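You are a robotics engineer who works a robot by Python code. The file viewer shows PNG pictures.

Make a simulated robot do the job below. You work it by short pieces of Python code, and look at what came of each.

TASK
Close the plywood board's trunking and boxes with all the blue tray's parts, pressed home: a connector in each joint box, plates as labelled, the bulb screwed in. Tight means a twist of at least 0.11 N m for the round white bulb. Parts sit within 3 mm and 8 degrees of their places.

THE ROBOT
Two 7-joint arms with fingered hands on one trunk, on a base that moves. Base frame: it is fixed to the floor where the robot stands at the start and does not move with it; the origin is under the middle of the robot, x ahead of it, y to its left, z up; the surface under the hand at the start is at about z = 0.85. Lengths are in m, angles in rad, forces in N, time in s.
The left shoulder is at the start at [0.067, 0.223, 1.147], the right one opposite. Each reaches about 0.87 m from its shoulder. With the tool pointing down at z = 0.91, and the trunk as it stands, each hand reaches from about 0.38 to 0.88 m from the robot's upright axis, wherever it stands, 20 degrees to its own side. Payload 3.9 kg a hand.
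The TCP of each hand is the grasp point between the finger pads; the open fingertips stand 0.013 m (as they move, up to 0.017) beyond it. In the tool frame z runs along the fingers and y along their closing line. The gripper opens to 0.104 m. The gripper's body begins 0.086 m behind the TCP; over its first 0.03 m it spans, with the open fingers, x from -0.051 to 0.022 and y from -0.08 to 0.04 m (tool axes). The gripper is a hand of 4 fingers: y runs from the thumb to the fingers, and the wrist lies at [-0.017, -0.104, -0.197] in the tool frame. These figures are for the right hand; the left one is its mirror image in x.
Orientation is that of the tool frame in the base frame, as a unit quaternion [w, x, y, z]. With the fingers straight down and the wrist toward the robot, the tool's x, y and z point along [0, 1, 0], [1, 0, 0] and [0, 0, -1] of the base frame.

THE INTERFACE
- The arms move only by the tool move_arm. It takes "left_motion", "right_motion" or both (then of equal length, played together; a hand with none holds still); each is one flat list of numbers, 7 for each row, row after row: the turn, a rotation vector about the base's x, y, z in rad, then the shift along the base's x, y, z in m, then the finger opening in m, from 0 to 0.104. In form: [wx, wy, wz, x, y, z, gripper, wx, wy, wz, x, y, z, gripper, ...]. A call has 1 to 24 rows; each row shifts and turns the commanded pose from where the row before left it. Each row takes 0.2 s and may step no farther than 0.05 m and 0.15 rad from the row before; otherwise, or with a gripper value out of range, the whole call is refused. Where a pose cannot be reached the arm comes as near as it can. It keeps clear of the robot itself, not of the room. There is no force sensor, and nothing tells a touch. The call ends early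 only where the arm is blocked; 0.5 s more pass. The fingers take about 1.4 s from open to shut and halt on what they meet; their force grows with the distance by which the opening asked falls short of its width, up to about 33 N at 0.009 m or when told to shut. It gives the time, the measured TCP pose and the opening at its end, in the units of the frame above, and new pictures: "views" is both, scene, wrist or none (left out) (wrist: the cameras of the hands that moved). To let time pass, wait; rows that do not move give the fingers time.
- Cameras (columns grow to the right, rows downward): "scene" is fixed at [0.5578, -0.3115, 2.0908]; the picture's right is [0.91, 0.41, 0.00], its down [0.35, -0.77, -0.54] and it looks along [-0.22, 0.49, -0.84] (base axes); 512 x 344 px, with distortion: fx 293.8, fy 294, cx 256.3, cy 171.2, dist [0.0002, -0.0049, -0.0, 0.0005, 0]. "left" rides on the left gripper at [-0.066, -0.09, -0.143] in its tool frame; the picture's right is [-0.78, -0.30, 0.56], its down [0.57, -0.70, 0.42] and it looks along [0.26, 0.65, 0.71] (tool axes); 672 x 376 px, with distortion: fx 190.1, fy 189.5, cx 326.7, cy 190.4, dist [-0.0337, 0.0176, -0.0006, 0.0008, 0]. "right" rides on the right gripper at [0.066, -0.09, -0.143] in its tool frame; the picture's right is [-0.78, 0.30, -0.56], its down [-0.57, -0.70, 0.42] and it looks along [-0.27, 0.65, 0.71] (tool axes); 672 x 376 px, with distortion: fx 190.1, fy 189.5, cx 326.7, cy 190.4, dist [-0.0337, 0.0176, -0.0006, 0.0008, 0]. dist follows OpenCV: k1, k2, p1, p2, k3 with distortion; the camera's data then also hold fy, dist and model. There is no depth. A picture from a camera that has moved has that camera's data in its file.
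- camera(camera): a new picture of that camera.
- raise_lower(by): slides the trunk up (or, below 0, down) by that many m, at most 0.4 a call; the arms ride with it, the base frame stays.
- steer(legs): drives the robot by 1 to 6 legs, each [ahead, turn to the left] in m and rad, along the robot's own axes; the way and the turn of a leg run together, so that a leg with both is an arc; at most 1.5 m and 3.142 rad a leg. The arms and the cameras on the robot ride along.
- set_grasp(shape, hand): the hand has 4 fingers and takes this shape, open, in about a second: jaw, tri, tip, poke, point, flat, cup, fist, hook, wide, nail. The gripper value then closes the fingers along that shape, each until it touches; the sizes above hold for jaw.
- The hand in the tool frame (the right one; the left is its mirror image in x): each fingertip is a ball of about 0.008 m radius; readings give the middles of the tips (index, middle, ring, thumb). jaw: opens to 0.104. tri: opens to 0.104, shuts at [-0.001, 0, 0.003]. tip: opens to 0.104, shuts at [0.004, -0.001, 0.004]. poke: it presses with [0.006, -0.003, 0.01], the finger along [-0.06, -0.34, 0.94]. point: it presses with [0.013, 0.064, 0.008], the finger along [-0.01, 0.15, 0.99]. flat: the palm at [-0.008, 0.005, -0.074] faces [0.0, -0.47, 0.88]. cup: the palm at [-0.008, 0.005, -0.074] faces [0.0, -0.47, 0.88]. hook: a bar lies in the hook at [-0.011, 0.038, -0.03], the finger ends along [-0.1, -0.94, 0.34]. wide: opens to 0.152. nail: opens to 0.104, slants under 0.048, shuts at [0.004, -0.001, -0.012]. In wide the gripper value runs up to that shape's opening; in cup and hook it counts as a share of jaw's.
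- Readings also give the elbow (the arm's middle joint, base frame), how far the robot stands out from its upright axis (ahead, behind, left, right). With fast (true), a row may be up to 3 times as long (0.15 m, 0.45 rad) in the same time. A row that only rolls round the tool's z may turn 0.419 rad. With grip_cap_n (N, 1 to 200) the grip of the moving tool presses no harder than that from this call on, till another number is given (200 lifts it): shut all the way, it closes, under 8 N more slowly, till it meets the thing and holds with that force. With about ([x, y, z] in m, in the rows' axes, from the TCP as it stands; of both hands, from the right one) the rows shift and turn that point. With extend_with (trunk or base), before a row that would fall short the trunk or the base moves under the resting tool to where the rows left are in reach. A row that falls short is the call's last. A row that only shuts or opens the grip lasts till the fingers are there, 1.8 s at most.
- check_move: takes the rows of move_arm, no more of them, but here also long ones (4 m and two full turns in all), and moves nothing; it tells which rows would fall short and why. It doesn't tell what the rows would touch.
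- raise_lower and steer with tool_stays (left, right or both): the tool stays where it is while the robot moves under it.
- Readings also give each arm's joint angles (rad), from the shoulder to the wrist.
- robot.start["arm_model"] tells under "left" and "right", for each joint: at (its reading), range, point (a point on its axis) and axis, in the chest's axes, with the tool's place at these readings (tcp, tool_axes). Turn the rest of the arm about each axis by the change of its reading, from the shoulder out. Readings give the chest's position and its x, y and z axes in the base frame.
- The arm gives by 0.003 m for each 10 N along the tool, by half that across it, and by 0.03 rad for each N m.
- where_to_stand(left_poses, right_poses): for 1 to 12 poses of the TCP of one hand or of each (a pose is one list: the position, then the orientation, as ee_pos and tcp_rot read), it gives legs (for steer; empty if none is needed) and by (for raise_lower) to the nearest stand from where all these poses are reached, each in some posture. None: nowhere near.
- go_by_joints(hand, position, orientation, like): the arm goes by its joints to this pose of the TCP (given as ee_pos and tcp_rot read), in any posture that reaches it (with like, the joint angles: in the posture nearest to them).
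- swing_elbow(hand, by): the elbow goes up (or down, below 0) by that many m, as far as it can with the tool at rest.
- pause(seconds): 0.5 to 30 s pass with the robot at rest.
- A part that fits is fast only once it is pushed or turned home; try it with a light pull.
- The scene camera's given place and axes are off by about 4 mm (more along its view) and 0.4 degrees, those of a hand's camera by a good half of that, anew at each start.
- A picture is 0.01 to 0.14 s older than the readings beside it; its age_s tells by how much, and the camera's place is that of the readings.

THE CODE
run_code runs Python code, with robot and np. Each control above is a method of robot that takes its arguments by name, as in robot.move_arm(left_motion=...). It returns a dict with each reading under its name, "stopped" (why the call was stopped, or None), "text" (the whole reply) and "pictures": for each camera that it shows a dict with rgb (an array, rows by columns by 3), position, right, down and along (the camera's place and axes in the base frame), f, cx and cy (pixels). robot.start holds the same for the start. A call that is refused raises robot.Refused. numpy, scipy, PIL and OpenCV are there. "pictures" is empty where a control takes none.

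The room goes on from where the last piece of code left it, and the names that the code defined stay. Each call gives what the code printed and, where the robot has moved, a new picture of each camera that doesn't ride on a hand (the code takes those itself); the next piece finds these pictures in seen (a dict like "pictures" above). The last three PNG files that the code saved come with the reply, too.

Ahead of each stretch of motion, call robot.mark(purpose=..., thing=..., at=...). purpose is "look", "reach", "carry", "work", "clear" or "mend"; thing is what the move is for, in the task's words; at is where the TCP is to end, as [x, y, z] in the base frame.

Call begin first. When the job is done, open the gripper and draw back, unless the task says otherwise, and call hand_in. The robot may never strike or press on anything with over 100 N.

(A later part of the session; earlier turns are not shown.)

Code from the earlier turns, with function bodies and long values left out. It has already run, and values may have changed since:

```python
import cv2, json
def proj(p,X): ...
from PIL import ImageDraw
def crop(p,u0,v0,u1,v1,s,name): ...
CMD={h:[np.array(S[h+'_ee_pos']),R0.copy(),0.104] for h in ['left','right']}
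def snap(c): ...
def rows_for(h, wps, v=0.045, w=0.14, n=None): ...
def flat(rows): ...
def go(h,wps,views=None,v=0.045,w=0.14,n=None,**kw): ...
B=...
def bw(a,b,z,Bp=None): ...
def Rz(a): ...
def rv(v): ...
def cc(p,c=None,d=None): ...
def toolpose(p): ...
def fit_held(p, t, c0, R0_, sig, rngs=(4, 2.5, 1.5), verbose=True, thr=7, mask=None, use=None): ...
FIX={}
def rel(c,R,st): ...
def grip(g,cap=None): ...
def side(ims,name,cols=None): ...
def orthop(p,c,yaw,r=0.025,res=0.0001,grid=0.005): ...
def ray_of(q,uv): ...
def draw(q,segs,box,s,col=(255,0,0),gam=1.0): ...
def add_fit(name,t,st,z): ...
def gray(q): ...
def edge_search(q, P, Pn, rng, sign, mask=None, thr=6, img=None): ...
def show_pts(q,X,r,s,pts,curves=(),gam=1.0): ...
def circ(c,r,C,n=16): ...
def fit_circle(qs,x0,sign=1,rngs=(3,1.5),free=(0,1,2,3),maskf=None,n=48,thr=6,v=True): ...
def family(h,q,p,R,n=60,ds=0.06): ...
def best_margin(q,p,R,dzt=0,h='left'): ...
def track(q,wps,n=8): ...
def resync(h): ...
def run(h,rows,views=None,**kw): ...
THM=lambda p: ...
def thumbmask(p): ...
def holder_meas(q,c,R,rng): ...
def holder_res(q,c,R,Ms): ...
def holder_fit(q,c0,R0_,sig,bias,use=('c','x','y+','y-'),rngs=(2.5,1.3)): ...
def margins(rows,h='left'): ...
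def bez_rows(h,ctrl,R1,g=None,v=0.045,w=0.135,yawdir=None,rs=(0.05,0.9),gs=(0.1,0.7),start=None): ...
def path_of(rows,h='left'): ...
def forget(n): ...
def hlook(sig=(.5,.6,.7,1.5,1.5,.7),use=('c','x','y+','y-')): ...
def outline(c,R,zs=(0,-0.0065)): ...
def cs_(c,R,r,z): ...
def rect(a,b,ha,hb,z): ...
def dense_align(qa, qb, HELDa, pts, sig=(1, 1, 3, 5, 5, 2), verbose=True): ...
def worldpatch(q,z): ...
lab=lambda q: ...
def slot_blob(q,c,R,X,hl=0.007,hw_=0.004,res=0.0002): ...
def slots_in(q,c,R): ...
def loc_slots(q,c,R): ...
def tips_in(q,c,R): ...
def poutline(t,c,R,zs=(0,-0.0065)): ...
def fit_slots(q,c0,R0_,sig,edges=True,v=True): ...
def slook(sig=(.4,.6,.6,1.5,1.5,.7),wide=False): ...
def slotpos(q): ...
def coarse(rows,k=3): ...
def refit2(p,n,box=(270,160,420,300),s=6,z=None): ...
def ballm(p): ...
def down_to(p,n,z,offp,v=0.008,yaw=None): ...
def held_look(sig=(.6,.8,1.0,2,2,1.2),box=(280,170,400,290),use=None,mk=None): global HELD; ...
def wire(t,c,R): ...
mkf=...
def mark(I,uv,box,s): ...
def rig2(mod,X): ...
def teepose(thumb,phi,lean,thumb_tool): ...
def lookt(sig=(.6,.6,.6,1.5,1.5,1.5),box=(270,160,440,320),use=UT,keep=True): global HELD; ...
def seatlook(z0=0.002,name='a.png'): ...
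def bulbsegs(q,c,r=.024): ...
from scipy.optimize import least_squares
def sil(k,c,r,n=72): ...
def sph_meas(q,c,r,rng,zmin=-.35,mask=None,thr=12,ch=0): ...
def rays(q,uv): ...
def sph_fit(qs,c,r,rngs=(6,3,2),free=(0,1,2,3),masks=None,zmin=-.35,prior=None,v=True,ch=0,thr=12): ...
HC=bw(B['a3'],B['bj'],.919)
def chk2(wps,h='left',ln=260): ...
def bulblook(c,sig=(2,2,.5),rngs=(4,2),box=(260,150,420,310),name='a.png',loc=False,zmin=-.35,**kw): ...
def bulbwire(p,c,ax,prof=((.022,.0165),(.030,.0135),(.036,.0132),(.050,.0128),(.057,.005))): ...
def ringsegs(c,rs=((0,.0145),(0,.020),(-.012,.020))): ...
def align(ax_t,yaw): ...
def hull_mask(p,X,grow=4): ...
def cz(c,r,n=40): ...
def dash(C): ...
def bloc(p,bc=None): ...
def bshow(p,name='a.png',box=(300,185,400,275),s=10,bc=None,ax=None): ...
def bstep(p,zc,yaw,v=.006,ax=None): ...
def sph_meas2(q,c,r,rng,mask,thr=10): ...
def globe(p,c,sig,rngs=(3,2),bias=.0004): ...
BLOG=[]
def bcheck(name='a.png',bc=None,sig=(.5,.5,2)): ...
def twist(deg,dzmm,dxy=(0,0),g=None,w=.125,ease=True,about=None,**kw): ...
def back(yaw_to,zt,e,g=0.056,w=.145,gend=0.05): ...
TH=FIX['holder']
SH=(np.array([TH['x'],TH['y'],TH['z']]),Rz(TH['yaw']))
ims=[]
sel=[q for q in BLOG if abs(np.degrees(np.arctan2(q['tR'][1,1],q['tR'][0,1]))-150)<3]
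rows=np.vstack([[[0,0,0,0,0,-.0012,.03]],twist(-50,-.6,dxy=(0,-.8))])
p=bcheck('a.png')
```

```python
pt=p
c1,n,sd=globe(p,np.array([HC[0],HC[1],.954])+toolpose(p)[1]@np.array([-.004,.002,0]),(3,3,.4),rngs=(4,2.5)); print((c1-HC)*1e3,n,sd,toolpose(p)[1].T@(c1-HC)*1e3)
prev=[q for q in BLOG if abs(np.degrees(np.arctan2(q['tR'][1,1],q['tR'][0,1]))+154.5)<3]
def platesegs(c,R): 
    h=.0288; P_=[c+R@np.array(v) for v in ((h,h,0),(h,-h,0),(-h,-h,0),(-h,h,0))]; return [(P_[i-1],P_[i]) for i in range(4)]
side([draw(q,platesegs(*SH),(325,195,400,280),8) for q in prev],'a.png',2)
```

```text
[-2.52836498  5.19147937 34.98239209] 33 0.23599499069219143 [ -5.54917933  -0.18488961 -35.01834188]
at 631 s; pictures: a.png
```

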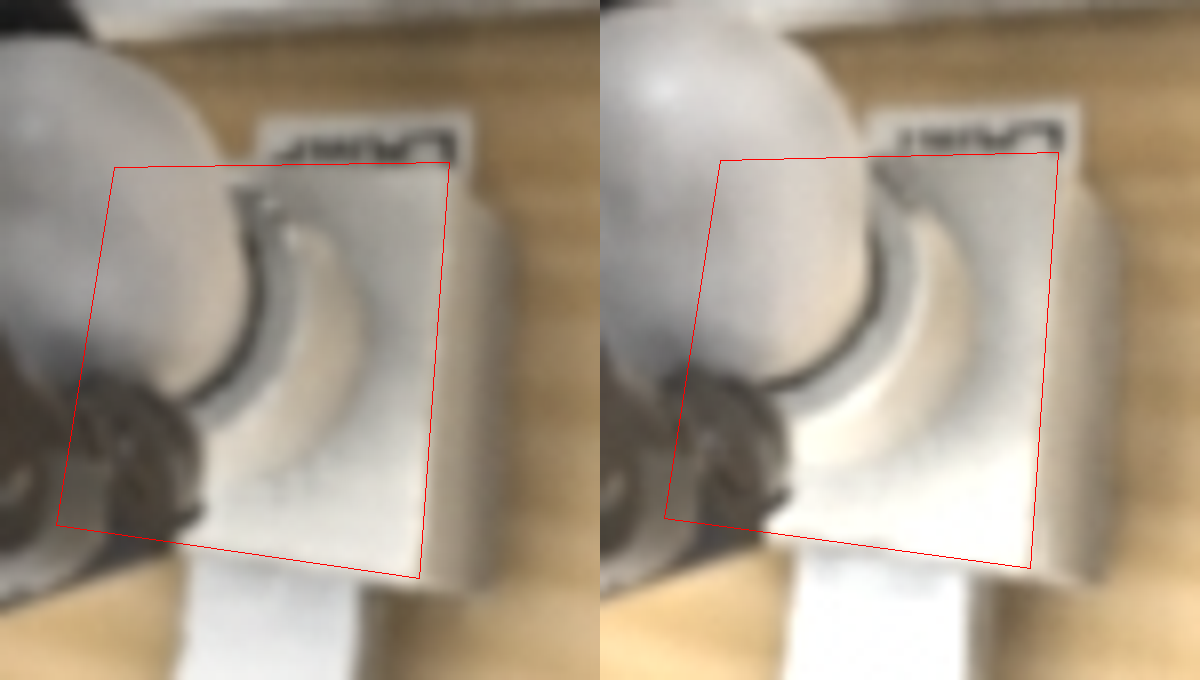

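```python
robot.mark(purpose='clear',thing='bulb',at=[float(x) for x in CMD['left'][0]])
grip(0.062); p=bcheck('b.png',bc=np.array([HC[0],HC[1],.9535]))
side([draw(q,platesegs(*SH)+dash(cz((HC[0],HC[1],.919),.0195)),(325,195,400,280),8) for q in prev+[p]],'a.png',3)
```

```text
left t=632.8 pos [ 0.4198 -0.25    0.9555] err mm [-0.7 -0.4 -0.7] rot err [ 0.04 -0.57  0.  ] gap 0.0613 q [ 1.49  0.69 -1.48  1.59  2.23 -1.09 -1.29]
tool [ 0.4207 -0.2507  0.9555] vs cmd [ 0.2 -1.1 -0.7] [-0.07 -0.61  0.35] n 505 d [-0.11 -0.08 -0.16 -0.6  -0.13 -0.02] gap 0.0613 [[-9.8, 38.7, 5.0], [10.9, 37.6, 3.7], [0.3, -39.4, 2.1]]
 in hand [-1.17  1.66  1.9 ] | on axis: off [-0.06  0.07 34.5 ] n 38 sd 0.55 | yaw -154.6 tool z 36.46
globe [-0.1  0.1 34.5] cap end [ -0.1   0.1 -18.5]
at 633 s; pictures: scene, b.png, a.png
```

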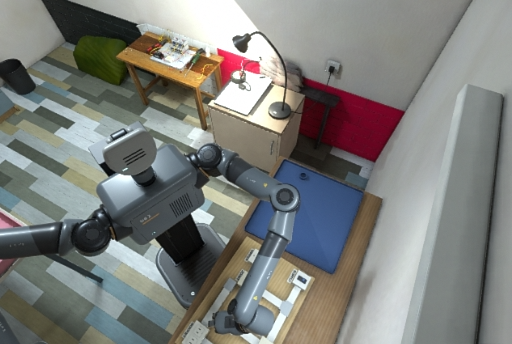

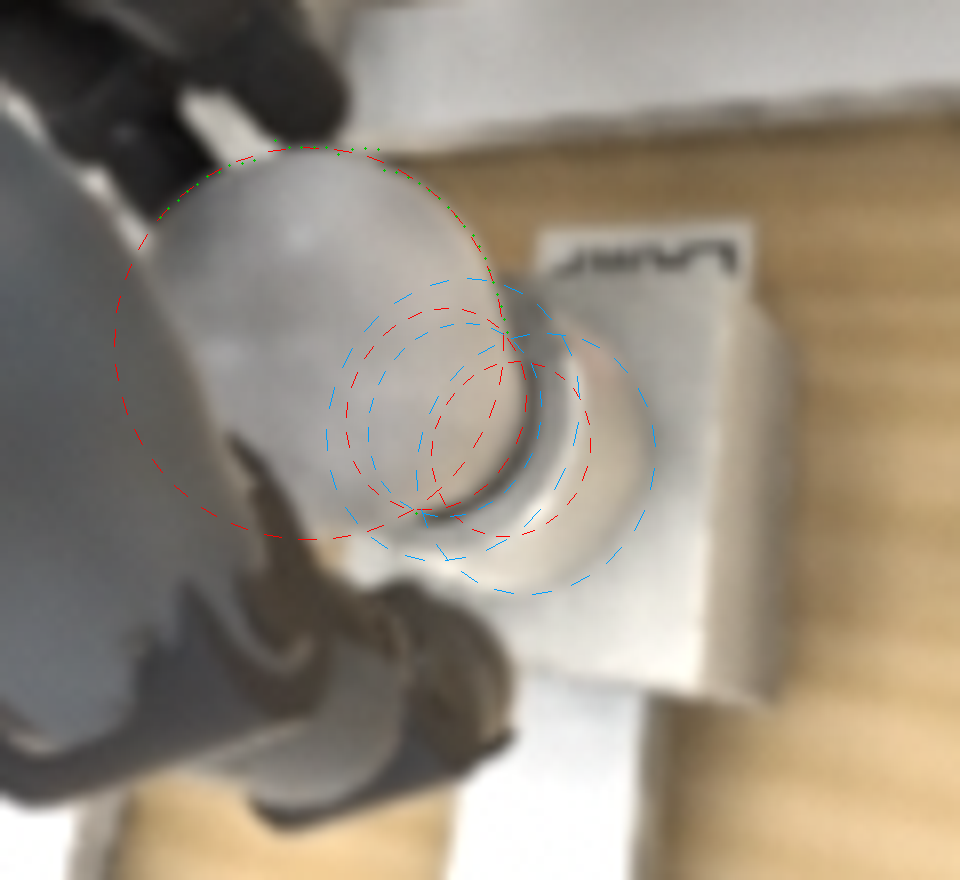

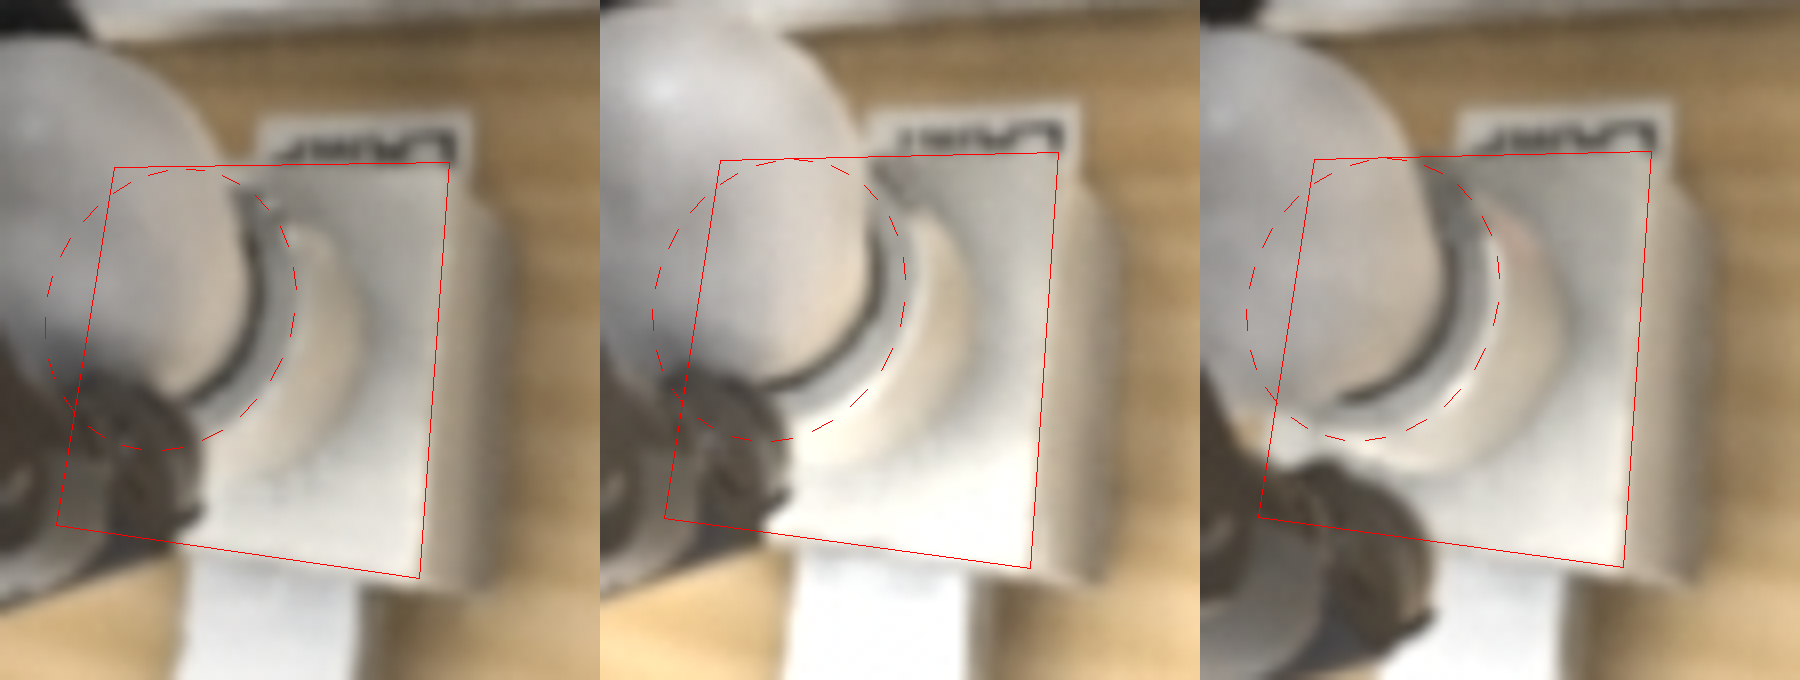

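```python
def holdfit(q,v=False):
    tp,tR=toolpose(q); bc=q['bc']
    X=np.vstack([sil(cc(q),bc,.026)[0],cz(bc+[0,0,-.03],.016)]); X2=np.vstack([cz((HC[0],HC[1],.919),.0205),cz((HC[0],HC[1],.894),.0205)])
    m=(hull_mask(q,X,2)|hull_mask(q,X2,1))>0; m|=mkf(q)
    tipuv=proj(cc(q),(tp+tR@(q['tips'][3]+[0,0,.003]))[None])[0]; mm=m.astype(np.uint8); cv2.circle(mm,(int(tipuv[0]),int(tipuv[1])),16,1,-1)
    c,R=fit_held(q,TH,*SH,(.3,.3,2,1,1,2),rngs=(2.2,1.3),mask=mm>0,thr=3,verbose=v); return c,R
for q in BLOG:
    c,R=holdfit(q); y=np.degrees(np.arctan2(q['tR'][1,1],q['tR'][0,1]))
    print(q['id'],'yaw %4.0f'%y,'gap %.0f'%((q['tips'][0][1]-q['tips'][3][1])*1e3),'h %.1f'%((q['bc'][2]-.919)*1e3),*rel(c,R,SH),len(q['hmeas']))
```

```text
334 yaw   -0 gap 54 h 47.6 [0.1  0.61 2.05] [1.16 0.76 0.48] 60
335 yaw   -0 gap 54 h 44.5 [0.13 0.6  2.  ] [0.81 1.18 0.38] 55
336 yaw  -65 gap 54 h 42.2 [ 0.68  0.6  -1.85] [1.49 0.64 0.38] 58
337 yaw -130 gap 54 h 42.8 [-0.31 -0.09 -0.34] [-0.   -0.34 -1.19] 71
338 yaw  150 gap 54 h 42.8 [-0.18  0.28 -0.11] [-0.84 -0.05 -0.91] 72
340 yaw  150 gap 72 h 43.2 [-0.17  0.28  0.8 ] [ 0.01  0.23 -0.73] 71
341 yaw    5 gap 66 h 43.4 [0.01 0.72 1.56] [-0.13  1.86  0.02] 55
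342 yaw -100 gap 54 h 41.0 [ 0.27 -0.08  0.9 ] [ 0.51 -1.16 -0.34] 51
343 yaw  150 gap 55 h 39.5 [-0.1   0.21 -0.31] [ 0.4   0.02 -0.78] 71
344 yaw  150 gap 73 h 39.7 [-0.09  0.15 -0.32] [-0.33  0.01 -0.57] 69
345 yaw    5 gap 67 h 39.7 [-0.03  0.5   0.99] [ 0.2   1.04 -0.13] 51
346 yaw -100 gap 55 h 38.9 [-0.66 -0.27  0.99] [ 0.66  0.84 -3.5 ] 53
347 yaw  150 gap 54 h 37.8 [-0.13  0.18 -0.09] [ 0.08 -0.01 -0.64] 70
348 yaw  150 gap 73 h 38.2 [-0.15  0.22  0.02] [ 0.05 -0.02 -0.66] 70
349 yaw    5 gap 67 h 37.8 [-0.27  0.55  0.77] [-0.9   1.1  -0.14] 49
350 yaw -100 gap 55 h 37.0 [0.91 0.06 2.62] [ 0.66 -0.83 -1.87] 55
351 yaw  150 gap 56 h 35.3 [-0.03  0.17  0.6 ] [-0.36 -0.07 -0.98] 68
352 yaw  150 gap 73 h 36.5 [-0.05  0.03  0.09] [-0.25 -0.03 -0.3 ] 69
353 yaw    5 gap 66 h 37.0 [0.39 0.43 2.15] [0.62 2.45 0.62] 61
354 yaw -100 gap 55 h 34.2 [0.76 0.08 2.02] [ 0.32 -0.87 -1.78] 56
355 yaw -155 gap 55 h 33.7 [-0.31 -0.08 -0.34] [-0.52  0.06 -1.92] 63
356 yaw  150 gap 56 h 33.4 [-0.03  0.39  0.63] [-1.18 -0.12 -1.12] 65
357 yaw  150 gap 72 h 34.7 [-0.04  0.32  0.78] [-0.77 -0.11 -0.8 ] 66
358 yaw -105 gap 66 h 35.0 [-1.41 -0.43  0.62] [ 0.13 -1.31 -1.3 ] 51
359 yaw -105 gap 56 h 33.4 [-1.33 -0.27  0.61] [-0.66 -0.18 -1.8 ] 43
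360 yaw -155 gap 55 h 35.0 [-0.54  0.11  0.86] [-0.06 -0.43 -2.3 ] 57
361 yaw -155 gap 78 h 34.5 [-0.31 -0.04  0.91] [ 0.21 -0.73 -1.8 ] 57
at 633 s; pictures: none, as the robot has not moved
```

```python
tp,tR=toolpose(p); BH=np.array([.0009,.0012,.004]); d=np.array([HC[0],HC[1],.9535])-tR@BH-tp; d[2]=0.0008; print(d*1e3)
robot.mark(purpose='work',thing='bulb',at=[float(HC[0]),float(HC[1]),.956])
go('left',[(CMD['left'][0]+d,None,0.05)],n=2); grip(0.034,7)
rows=twist(-55,-1.2,dxy=(0,-.3),w=.11); run('left',rows); p=bcheck('b.png',bc=np.array([HC[0],HC[1],.9535])); pl=p
```

```text
[-1.22126681  1.46285805  0.8       ]
left t=633.7 pos [ 0.42   -0.2494  0.9566] err mm [ 0.8 -1.2 -0.4] rot err [ 0.04 -0.57  0.  ] gap 0.0525 q [ 1.49  0.7  -1.48  1.6   2.23 -1.09 -1.28]
left t=635.0 pos [ 0.4199 -0.2494  0.9562] err mm [ 0.7 -1.2 -0.8] rot err [ 0.04 -0.57  0.  ] gap 0.0398 q [ 1.49  0.7  -1.48  1.6   2.23 -1.09 -1.28]
left t=637.5 pos [ 0.4189 -0.2503  0.9554] err mm [-1.1 -0.7 -0.4] rot err [-0.03 -0.41  0.26] gap 0.0324 q [ 1.51  0.35 -1.43  1.22  2.15 -1.71 -2.05]
tool [ 0.4196 -0.2494  0.9558] vs cmd [-0.5  0.2  0. ] [-0.05 -0.34  0.46] n 659 d [-0.07 -0.05 -0.07  0.05 -0.74 -0.8 ] gap 0.0324 [[-8.4, 27.8, 3.4], [10.9, 21.9, 4.3], [1.3, -25.9, 3.0]]
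 in hand [1.   0.02 2.32] | on axis: off [ 0.   0.  34.8] n 4 sd 0.88 | yaw 150.5 tool z 36.81
globe [ 0.   0.  34.8] cap end [  0.    0.  -18.2]
at 638 s; pictures: scene, b.png
```

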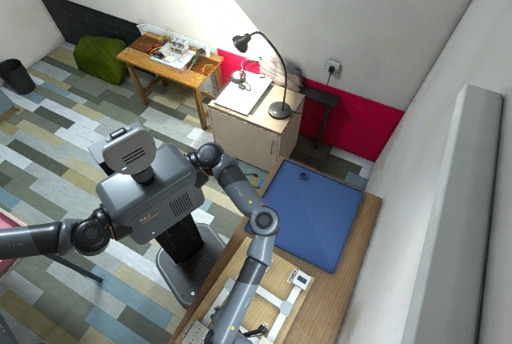

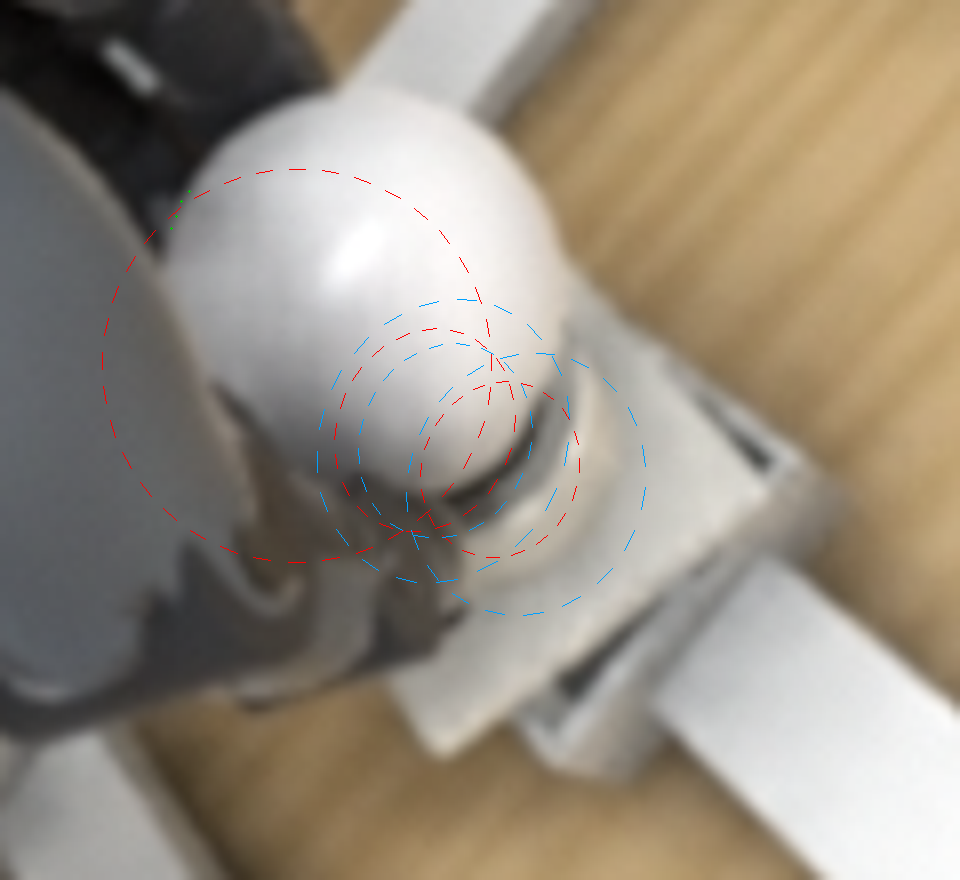

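```python
p=snap('left'); tp,tR=bloc(p,np.array([HC[0],HC[1]+.005,.957])); pl=p
I=draw(p,[],(295,180,405,290),10); D=ImageDraw.Draw(I)
for k in range(0,110,10): D.text((k*10+2,2),str(295+k),fill=(255,0,0)); D.text((2,k*10+2),str(180+k),fill=(255,0,0))
I.save('a.png'); ps=snap('scene'); crop(ps,195,270,275,344,10,'b.png')
print({k:B[k] for k in B}); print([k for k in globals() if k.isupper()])
```

```text
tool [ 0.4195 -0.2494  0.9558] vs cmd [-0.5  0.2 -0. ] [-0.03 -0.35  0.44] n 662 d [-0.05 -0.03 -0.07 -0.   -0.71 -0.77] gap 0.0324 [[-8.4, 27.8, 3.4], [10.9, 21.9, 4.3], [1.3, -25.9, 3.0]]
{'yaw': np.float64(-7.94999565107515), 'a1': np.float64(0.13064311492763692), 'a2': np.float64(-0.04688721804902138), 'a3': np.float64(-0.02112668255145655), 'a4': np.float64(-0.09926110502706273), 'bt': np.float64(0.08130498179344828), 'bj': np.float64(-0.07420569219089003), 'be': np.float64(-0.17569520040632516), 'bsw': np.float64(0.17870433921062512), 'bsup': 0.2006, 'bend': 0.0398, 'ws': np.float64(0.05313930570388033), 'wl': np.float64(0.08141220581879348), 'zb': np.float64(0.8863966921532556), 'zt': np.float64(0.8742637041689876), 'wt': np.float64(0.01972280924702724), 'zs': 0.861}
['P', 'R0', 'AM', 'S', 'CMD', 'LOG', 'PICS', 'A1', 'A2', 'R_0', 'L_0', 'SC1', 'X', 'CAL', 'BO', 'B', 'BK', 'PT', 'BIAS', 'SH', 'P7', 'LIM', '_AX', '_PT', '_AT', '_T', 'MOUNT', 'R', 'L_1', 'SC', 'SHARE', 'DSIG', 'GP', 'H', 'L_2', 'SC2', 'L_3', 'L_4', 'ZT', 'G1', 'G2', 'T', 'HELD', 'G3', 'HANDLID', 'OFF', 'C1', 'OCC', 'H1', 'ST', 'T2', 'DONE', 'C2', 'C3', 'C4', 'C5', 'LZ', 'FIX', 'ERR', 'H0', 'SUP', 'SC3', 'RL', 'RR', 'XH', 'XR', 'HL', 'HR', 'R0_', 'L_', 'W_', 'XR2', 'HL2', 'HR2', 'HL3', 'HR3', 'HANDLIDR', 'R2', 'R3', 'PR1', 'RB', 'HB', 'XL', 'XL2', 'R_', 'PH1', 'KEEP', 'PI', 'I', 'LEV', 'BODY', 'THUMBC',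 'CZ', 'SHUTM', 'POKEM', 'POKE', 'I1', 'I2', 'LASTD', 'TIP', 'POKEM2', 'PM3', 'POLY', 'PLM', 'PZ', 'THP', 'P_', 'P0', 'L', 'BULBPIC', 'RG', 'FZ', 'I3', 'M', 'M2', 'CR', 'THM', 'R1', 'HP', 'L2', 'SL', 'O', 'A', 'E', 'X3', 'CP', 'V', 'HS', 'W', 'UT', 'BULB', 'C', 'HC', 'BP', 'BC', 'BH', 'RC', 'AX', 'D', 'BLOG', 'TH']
at 638 s; pictures: a.png, b.png
```

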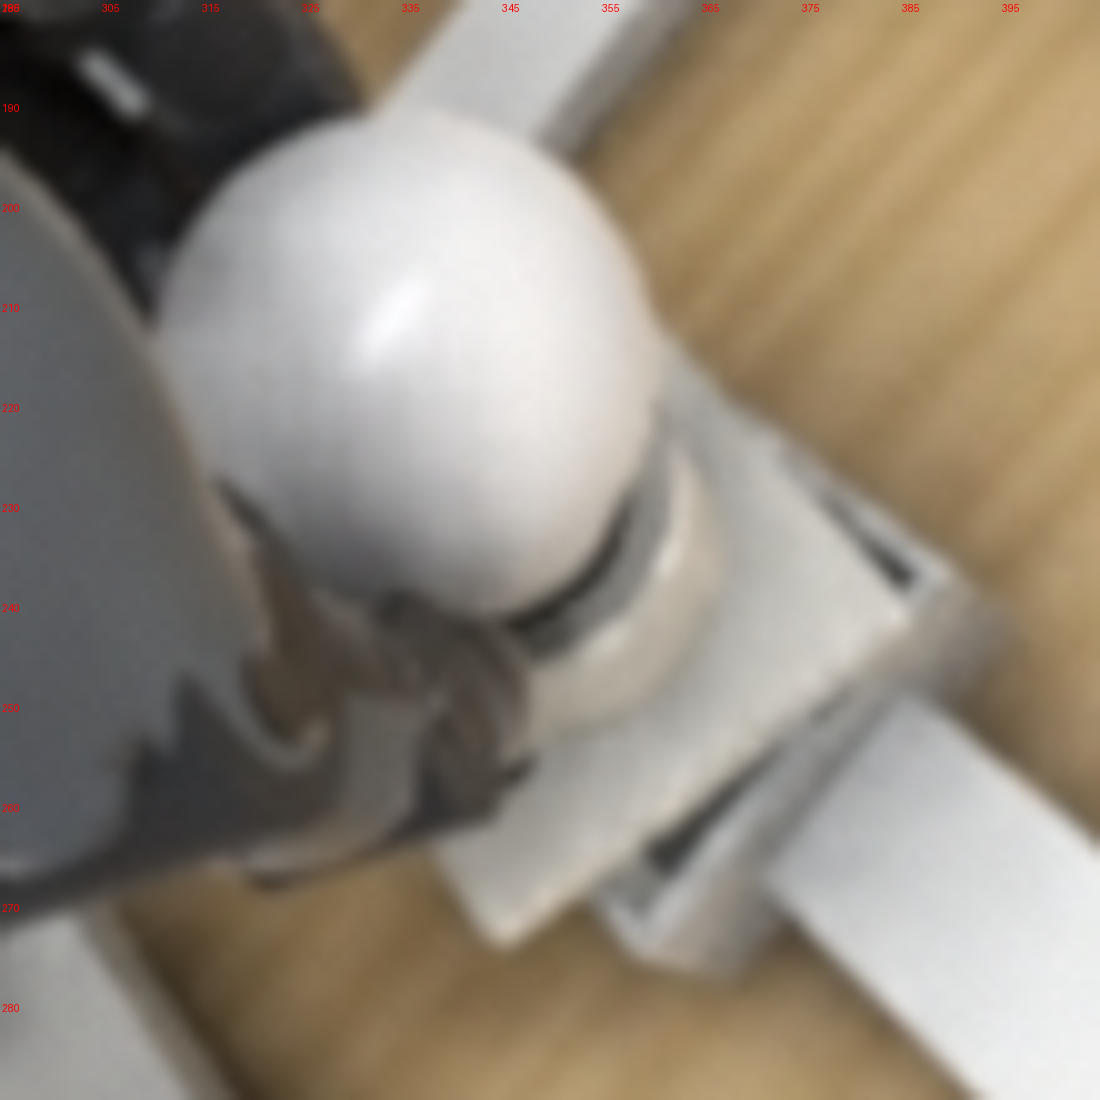

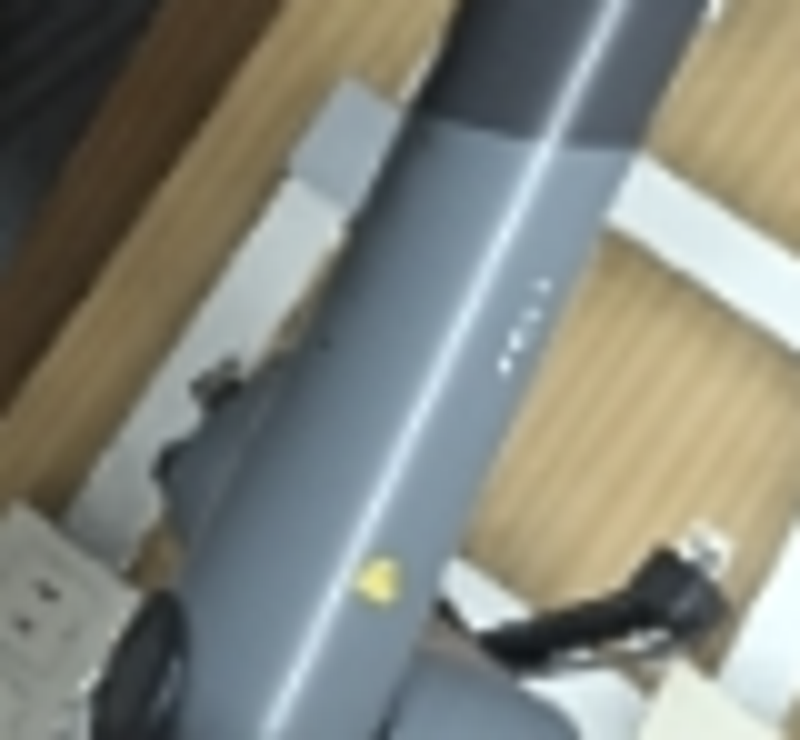

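```python
GH=.919-.8932+.0345
def cpx(u,v,o=(295,180),s=10): return np.array([u/s+o[0]-.5,v/s+o[1]-.5])
c1,n,sd=globe(p,np.array([HC[0],HC[1],.957])+tR@np.array([-.008,.001,0]),(3,3,1),rngs=(5,3,2)); print((c1-HC)*1e3,n,sd,tR.T@(c1-tp)*1e3)
Dg=np.array([ray_of(p,u)[1] for u in p['sm']]); Dg/=np.linalg.norm(Dg,axis=1)[:,None]; o=cc(p)['position']; k=cc(p); h=.0288
cor=[((h,h,0),cpx(908,612)),((h,-h,0),cpx(500,943))]
edg=[((h,h,0),(-h,h,0),[cpx(790,470),cpx(850,545),cpx(665,335),cpx(700,375)]),((h,-h,0),(-h,-h,0),[cpx(440,855),cpx(470,903)]),((h,h,0),(h,-h,0),[cpx(600,872),cpx(700,792),cpx(800,705)])]
col=[cpx(676,500),cpx(670,560),cpx(640,608),cpx(590,645),cpx(545,665)]
def PRh(x): return SH[0]+SH[1]@x[:3]*1e-3, SH[1]@rv(np.radians(x[3:6]))
def resh(x):
    c,R=PRh(x); r=[]
    for P3_,uv in cor: r+=list(proj(k,(c+R@np.array(P3_))[None])[0]-uv)
    for a,b,uvs in edg:
        A_=c+R@np.array(a); B_=c+R@np.array(b); nn=np.cross(A_-o,B_-o); nn/=np.linalg.norm(nn)
        for uv in uvs: d_=ray_of(p,uv)[1]; r.append(nn@d_/np.linalg.norm(d_)*190)
    C=proj(k,np.array([c+R@np.array([.0195*np.cos(t),.0195*np.sin(t),.0258]) for t in np.linspace(0,2*np.pi,720)]))
    for uv in col: r.append(np.linalg.norm(C-uv,axis=1).min()*.7)
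    g=c+R@np.array([0,0,GH]); r+=list((np.linalg.norm(np.cross(g-o,Dg),axis=1)-.0229)*1e3*.6)
    return np.array(r)
s=least_squares(resh,np.array([0,0,4,-5,0,-17.]),loss='soft_l1',f_scale=.7,diff_step=None); xh=s.x; print(xh.round(2),np.sqrt(np.mean(s.fun**2)).round(2),np.sqrt(np.diag(np.linalg.inv(s.jac.T@s.jac))).round(2)*.5)
c,R=PRh(xh); g=c+R@np.array([0,0,GH]); print('globe',((g-HC)*1e3).round(1),'in hand',(tR.T@(g-tp)*1e3).round(1),'tip dist',[round(float(np.linalg.norm(tp+tR@p['tips'][i]-g)*1e3),1) for i in (0,1,3)])
for sx,sy in ((1,1),(1,-1),(-1,-1),(-1,1)): print(sx,sy,'plug corner',(SH[1].T@(c+R@np.array([sx*.0235,sy*.0235,-.0075-.0055+.0])-SH[0])*1e3).round(1),'plate bottom',(SH[1].T@(c+R@np.array([sx*h,sy*h,-.0055])-SH[0])*1e3).round(1))
X,_=sil(k,g,.0229); segs=platesegs(c,R)+dash(X)+dash(np.array([c+R@np.array([.0195*np.cos(t),.0195*np.sin(t),.0258]) for t in np.linspace(0,2*np.pi,41)]))
hb=B['ws']/2; Pb=[bw(B['a3']+sx*hb,B['bj']+sy*hb,B['zb']) for sx,sy in ((1,1),(1,-1),(-1,-1),(-1,1))]; segs+=[(Pb[i-1],Pb[i]) for i in range(4)]
draw(p,segs,(295,180,405,290),9).save('a.png')
```

```text
[ 5.14186695 11.63707837 38.22650315] 40 0.17774967144096948 [-11.25270858   1.28371392  -1.41684141]
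[ -2.57  -0.86   7.39 -13.18   6.15  -8.59] 0.21 [0.505 0.29  1.31  0.34  0.855 0.575]
globe [ 6.5 11.5 40. ] in hand [-11.8   0.   -3.1] tip dist [28.7, 32.4, 29.7]
1 1 plug corner [ 22.1  15.2 -12.8] plate bottom [29.  21.1 -7.3]
1 -1 plug corner [ 15.7 -30.1  -1.8] plate bottom [ 21.2 -34.4   6.3]
-1 -1 plug corner [-30.5 -22.6   2.4] plate bottom [-35.5 -25.2  11.4]
-1 1 plug corner [-24.1  22.7  -8.6] plate bottom [-27.7  30.3  -2.1]
at 638 s; pictures: a.png
```

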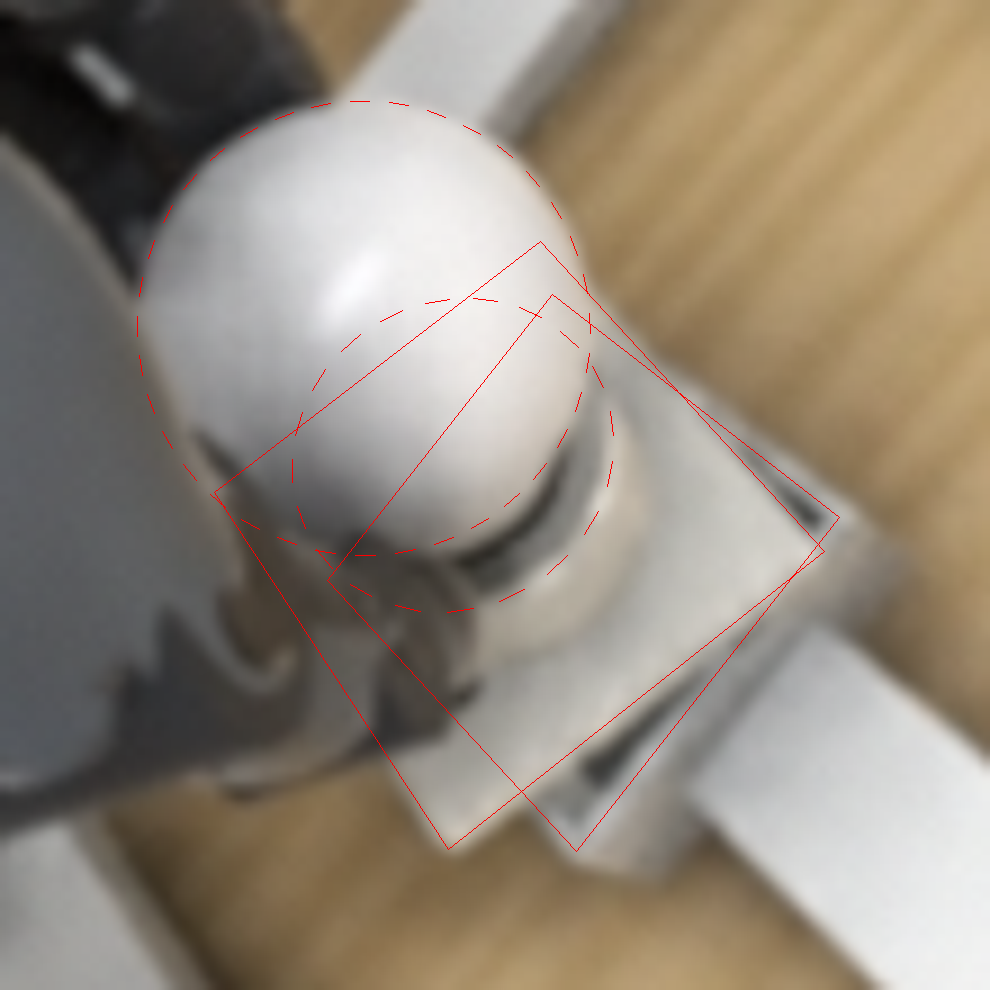

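```python
robot.mark(purpose='mend',thing='lamp holder',at=[float(x) for x in CMD['left'][0]+[-.006,-.011,-.003]])
gh=g-tp
run('left',twist(8.5,-1.2,dxy=(-3.8,-6.8),w=.04,about=gh))
def hlook(x0,name='a.png',gsig=(3,3,2)):
    p=snap('left'); c,R=PRh(np.array(x0,float)); tp,tR=bloc(p,c+R@np.array([0,0,GH]))
    I=draw(p,[],(295,180,405,290),10); D=ImageDraw.Draw(I)
    for k_ in range(0,110,10): D.text((k_*10+2,2),str(k_*10),fill=(255,0,0)); D.text((2,k_*10+2),str(k_*10),fill=(255,0,0))
    I.save(name); return p
p=hlook(xh*[.5,.5,.6,.45,.45,0])
```

```text
left t=639.0 pos [ 0.4188 -0.2582  0.9535] err mm [ 1.  -1.1 -1.1] rot err [-0.09 -0.48 -0.1 ] gap 0.0334 q [ 1.5   0.36 -1.42  1.21  2.17 -1.64 -1.96]
tool [ 0.4182 -0.2575  0.9535] vs cmd [ 0.4 -0.4 -1.1] [-0.12 -0.56  0.01] n 652 d [-0.07 -0.05 -0.09 -0.75  0.68 -0.35] gap 0.0334 [[-8.8, 26.2, 5.0], [11.1, 23.8, 4.5], [1.3, -25.9, 3.0]]
at 639 s; pictures: scene, a.png
```

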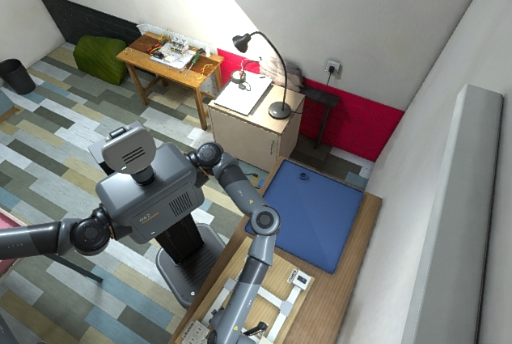

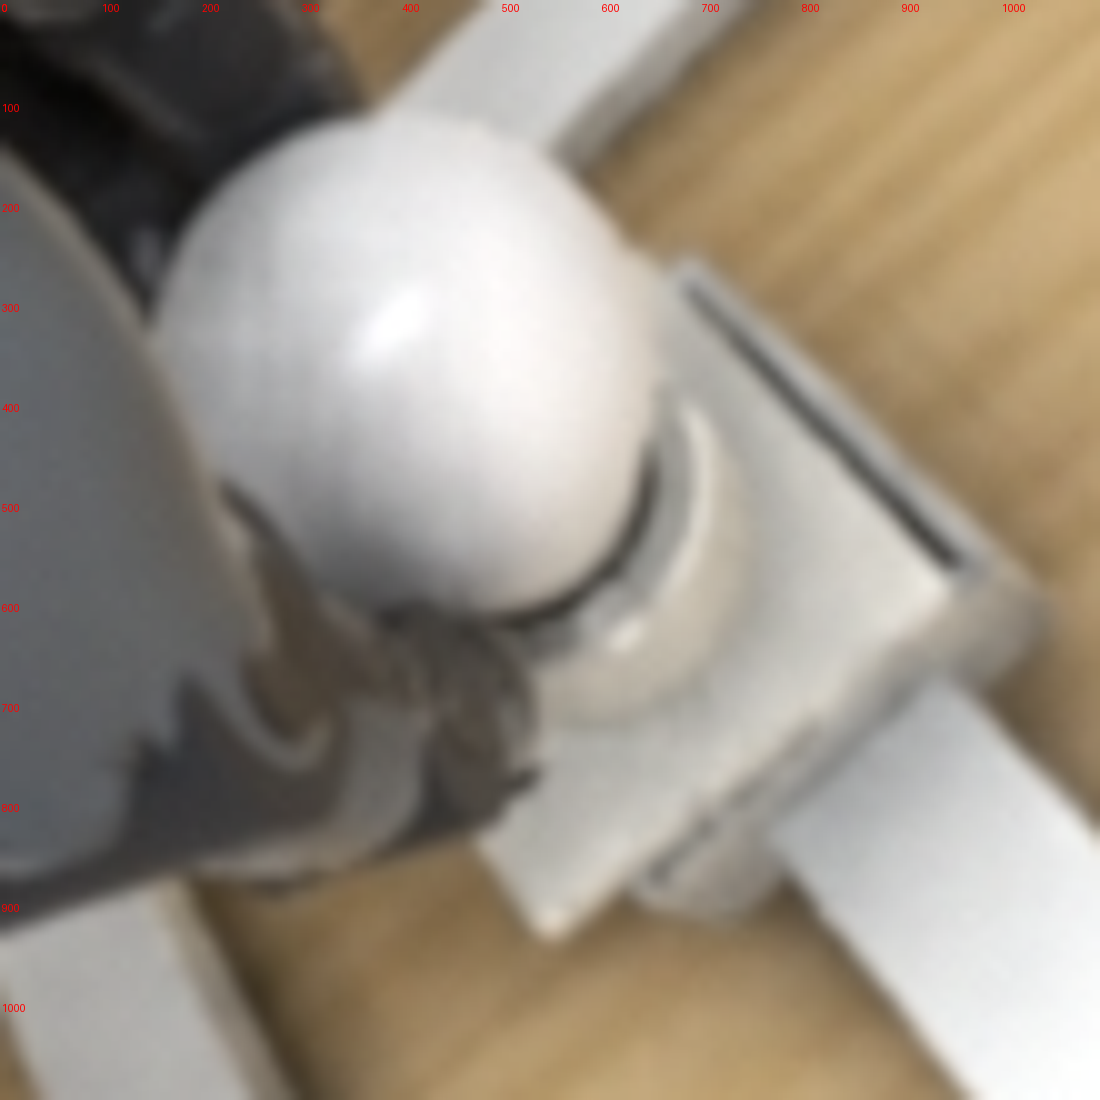

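```python
def hfit(p,x0,cor,edg,col,name='a.png',prior=None):
    k=cc(p); o=k['position']; tp,tR=toolpose(p); c,R=PRh(np.array(x0,float))
    c1,n,sd=globe(p,c+R@np.array([0,0,GH]),(3,3,1.5),rngs=(5,3,2))
    Dg=np.array([ray_of(p,u)[1] for u in p['sm']]); Dg/=np.linalg.norm(Dg,axis=1)[:,None]; th=np.linspace(0,2*np.pi,720); CC=np.c_[.0195*np.cos(th),.0195*np.sin(th),np.full(720,.0258)]
    def resh(x):
        c,R=PRh(x); r=[]
        for P3_,uv in cor: r+=list(proj(k,(c+R@np.array(P3_))[None])[0]-uv)
        for a,b,uvs in edg:
            A_=c+R@np.array(a); B_=c+R@np.array(b); nn=np.cross(A_-o,B_-o); nn/=np.linalg.norm(nn)
            for uv in uvs: d_=ray_of(p,uv)[1]; r.append(nn@d_/np.linalg.norm(d_)*190)
        C=proj(k,c+CC@R.T)
        for uv in col: r.append(np.linalg.norm(C-uv,axis=1).min()*.7)
        g=c+R@np.array([0,0,GH]); r+=list((np.linalg.norm(np.cross(g-o,Dg),axis=1)-.0229)*1e3*.6)
        if prior is not None: r+=list((x-np.array(x0))/np.array(prior)*.5)
        return np.array(r)
    s=least_squares(resh,np.array(x0,float),loss='soft_l1',f_scale=.7); x=s.x; print('holder',x.round(2),'rms',np.sqrt(np.mean(s.fun**2)).round(2),'sd',(np.sqrt(np.diag(np.linalg.inv(s.jac.T@s.jac)))*.5).round(2))
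    c,R=PRh(x); g=c+R@np.array([0,0,GH]); print('globe',((g-HC)*1e3).round(1),'in hand',(tR.T@(g-tp)*1e3).round(1),'tip dist',[round(float(np.linalg.norm(tp+tR@p['tips'][i]-g)*1e3),1) for i in (0,1,3)])
    for sx,sy in ((1,1),(1,-1),(-1,-1),(-1,1)): print(sx,sy,'plug corner',(SH[1].T@(c+R@np.array([sx*.0235,sy*.0235,-.013])-SH[0])*1e3).round(1),'plate bottom',(SH[1].T@(c+R@np.array([sx*.0288,sy*.0288,-.0055])-SH[0])*1e3).round(1))
    X,_=sil(k,g,.0229); segs=platesegs(c,R)+dash(X)+dash((c+CC@R.T)[::18]); segs+=[(Pb[i-1],Pb[i]) for i in range(4)]
    draw(p,segs,(295,180,405,290),9).save(name); return x
h=.0288
xh2=hfit(p,[-3,-7,6,-12,6,0],[((h,h,0),cpx(945,592)),((h,-h,0),cpx(550,938))],[((h,h,0),(-h,h,0),[cpx(700,325),cpx(780,410),cpx(860,498)]),((h,-h,0),(-h,-h,0),[cpx(485,852),cpx(520,898)])],[cpx(697,440),cpx(697,510),cpx(672,580),cpx(625,640),cpx(560,665)])
for n in ('wire','held_segs'):
    pass
```

```text
holder [-0.42 -5.83  4.43 -9.72  3.63  0.23] rms 0.25 sd [0.55 0.35 1.44 0.35 1.07 0.72]
globe [ 3.9  3.8 37.9] in hand [-11.7  -0.3  -3.4] tip dist [28.0, 34.1, 29.4]
1 1 plug corner [ 22.   15.1 -13.8] plate bottom [27.7 21.6 -7.7]
1 -1 plug corner [ 22.4 -31.2  -5.9] plate bottom [ 28.2 -35.2   2.1]
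-1 -1 plug corner [-24.5 -31.1  -2.9] plate bottom [-29.2 -35.1   5.7]
-1 1 plug corner [-24.9  15.2 -10.8] plate bottom [-29.8  21.7  -4. ]
at 639 s; pictures: a.png
```

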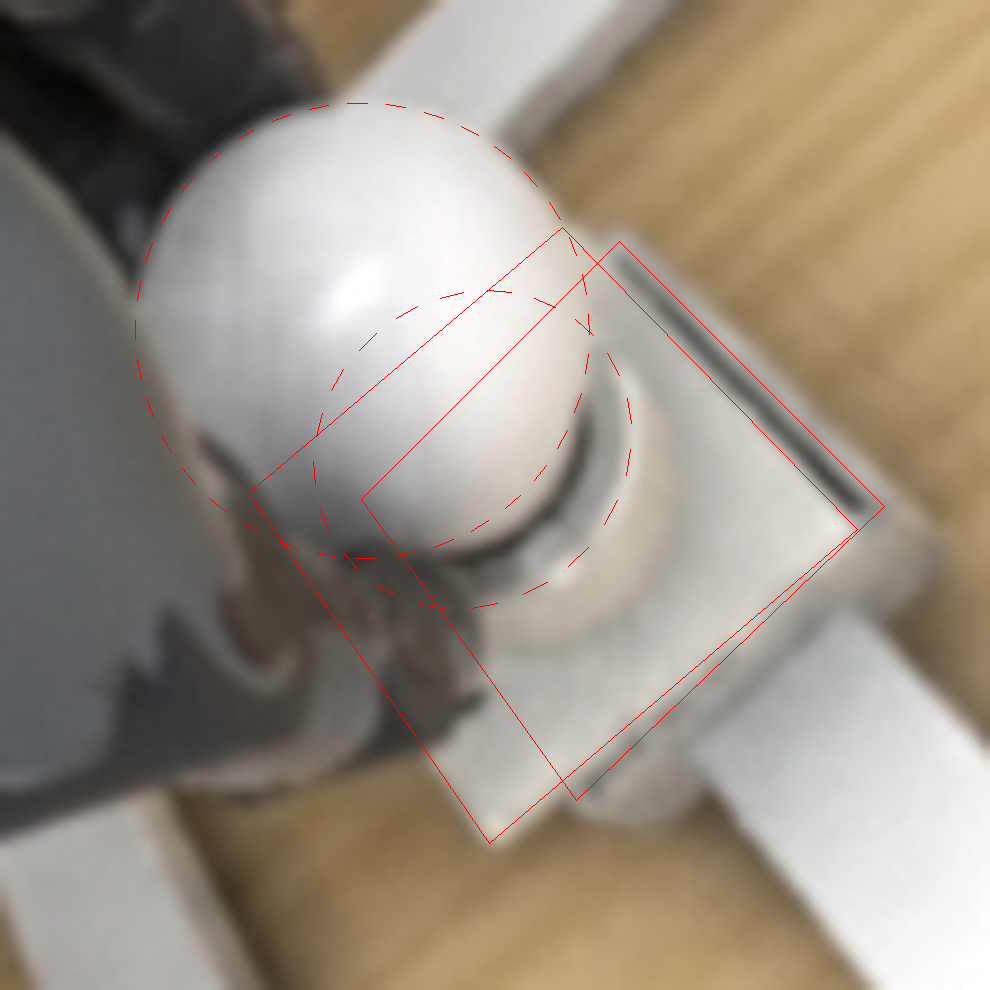

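```python
def hmove(p,xnow,xto,n=4):
    tp,tR=toolpose(p); c0,R0h=PRh(np.array(xnow,float)); c1,R1h=PRh(np.array(xto,float)); dR=R1h@R0h.T
    tgt=c1+dR@(tp-c0); rows=rows_for('left',[(CMD['left'][0]+tgt-tp,dR@CMD['left'][1],None)],n=n); print('tool moves',((tgt-tp)*1e3).round(1),robot.check_move(left_motion=flat(rows))['text'][:30]); run('left',rows)
x1=[0,1.2,4.6,-6.5,2,0]
hmove(p,xh2,x1); p=hlook(x1)
```

```text
tool moves [-0.6  4.   0. ] every row is in reach
left fin
left t=640.2 pos [ 0.4164 -0.252   0.9535] err mm [-0.8  1.1 -1.1] rot err [-0.29 -0.41 -0.03] gap 0.0334 q [ 1.51  0.34 -1.44  1.21  2.15 -1.66 -1.91]
tool [ 0.4183 -0.2537  0.9535] vs cmd [ 1.1 -0.5 -1.1] [-0.34 -0.5   0.27] n 627 d [-0.08 -0.03 -0.12  0.17  0.28 -0.49] gap 0.0334 [[-8.8, 26.2, 5.0], [11.1, 23.8, 4.5], [1.3, -25.9, 3.0]]
at 640 s; pictures: scene, a.png
```

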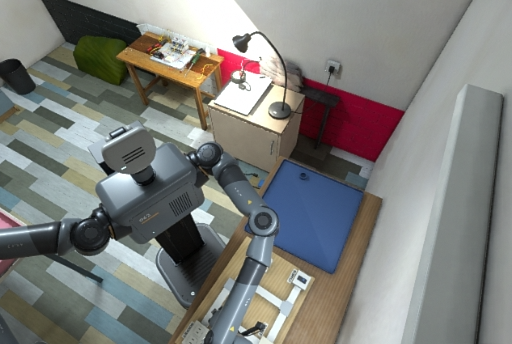

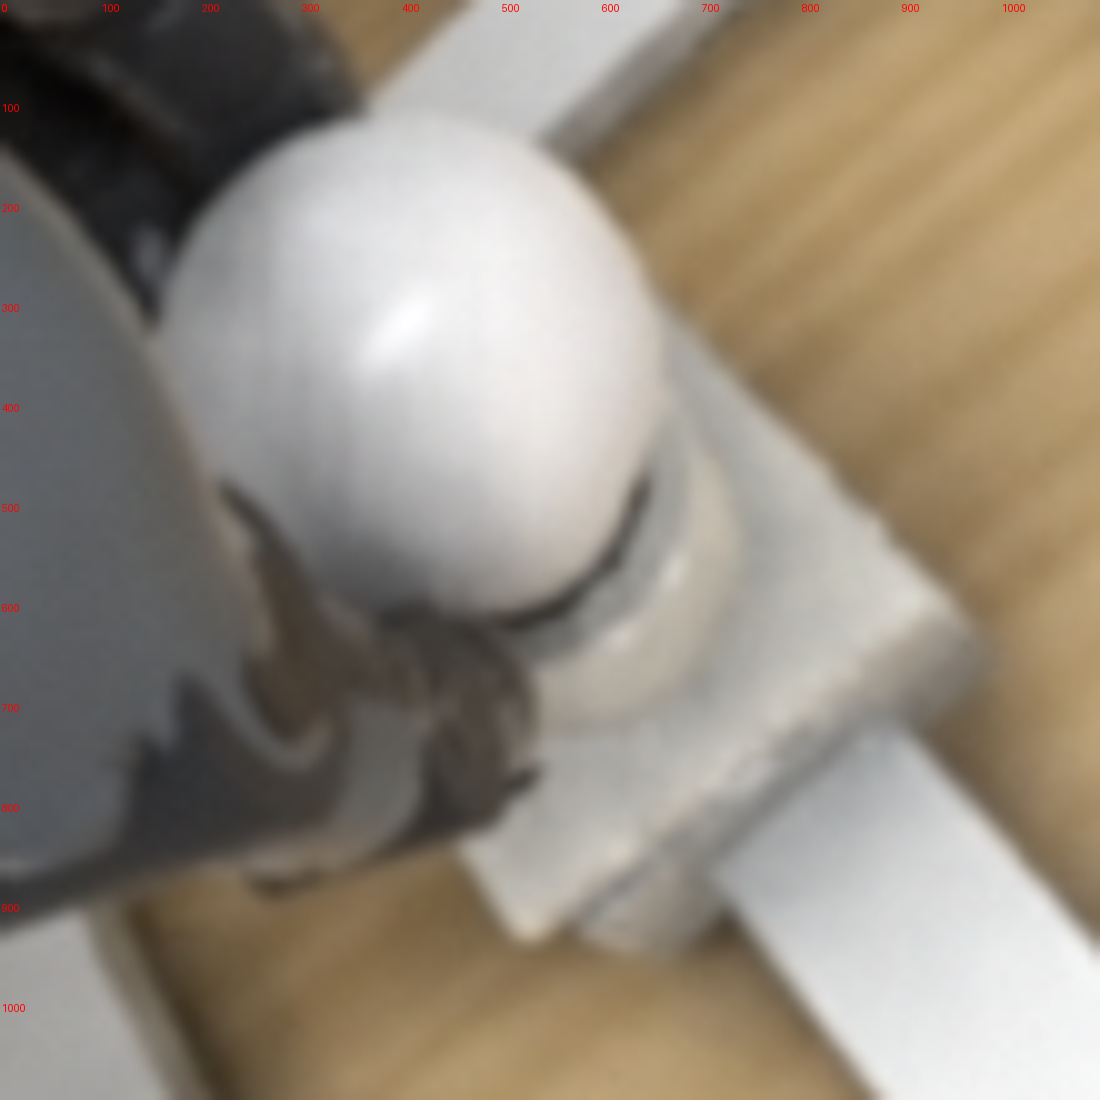

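```python
xh3=hfit(p,x1,[((h,h,0),cpx(932,600)),((h,-h,0),cpx(527,942))],[((h,h,0),(-h,h,0),[cpx(690,335),cpx(780,425),cpx(860,512)]),((h,-h,0),(-h,-h,0),[cpx(465,855),cpx(497,902)])],[cpx(690,470),cpx(688,530),cpx(668,580),cpx(620,638),cpx(560,665)])
```

```text
holder [ 0.13 -0.47  6.46 -8.31  4.16 -0.09] rms 0.22 sd [0.5  0.3  1.07 0.34 0.74 0.7 ]
globe [ 5.6  7.5 40.2] in hand [-12.4  -1.9  -4.9] tip dist [30.0, 36.1, 28.7]
1 1 plug corner [ 22.5  20.7 -11.5] plate bottom [28.3 27.  -5.2]
1 -1 plug corner [ 22.7 -25.8  -4.7] plate bottom [ 28.6 -30.    3.1]
-1 -1 plug corner [-24.2 -25.4  -1.3] plate bottom [-28.9 -29.6   7.3]
-1 1 plug corner [-24.3  21.1  -8.1] plate bottom [-29.1  27.4  -1.1]
at 640 s; pictures: a.png
```

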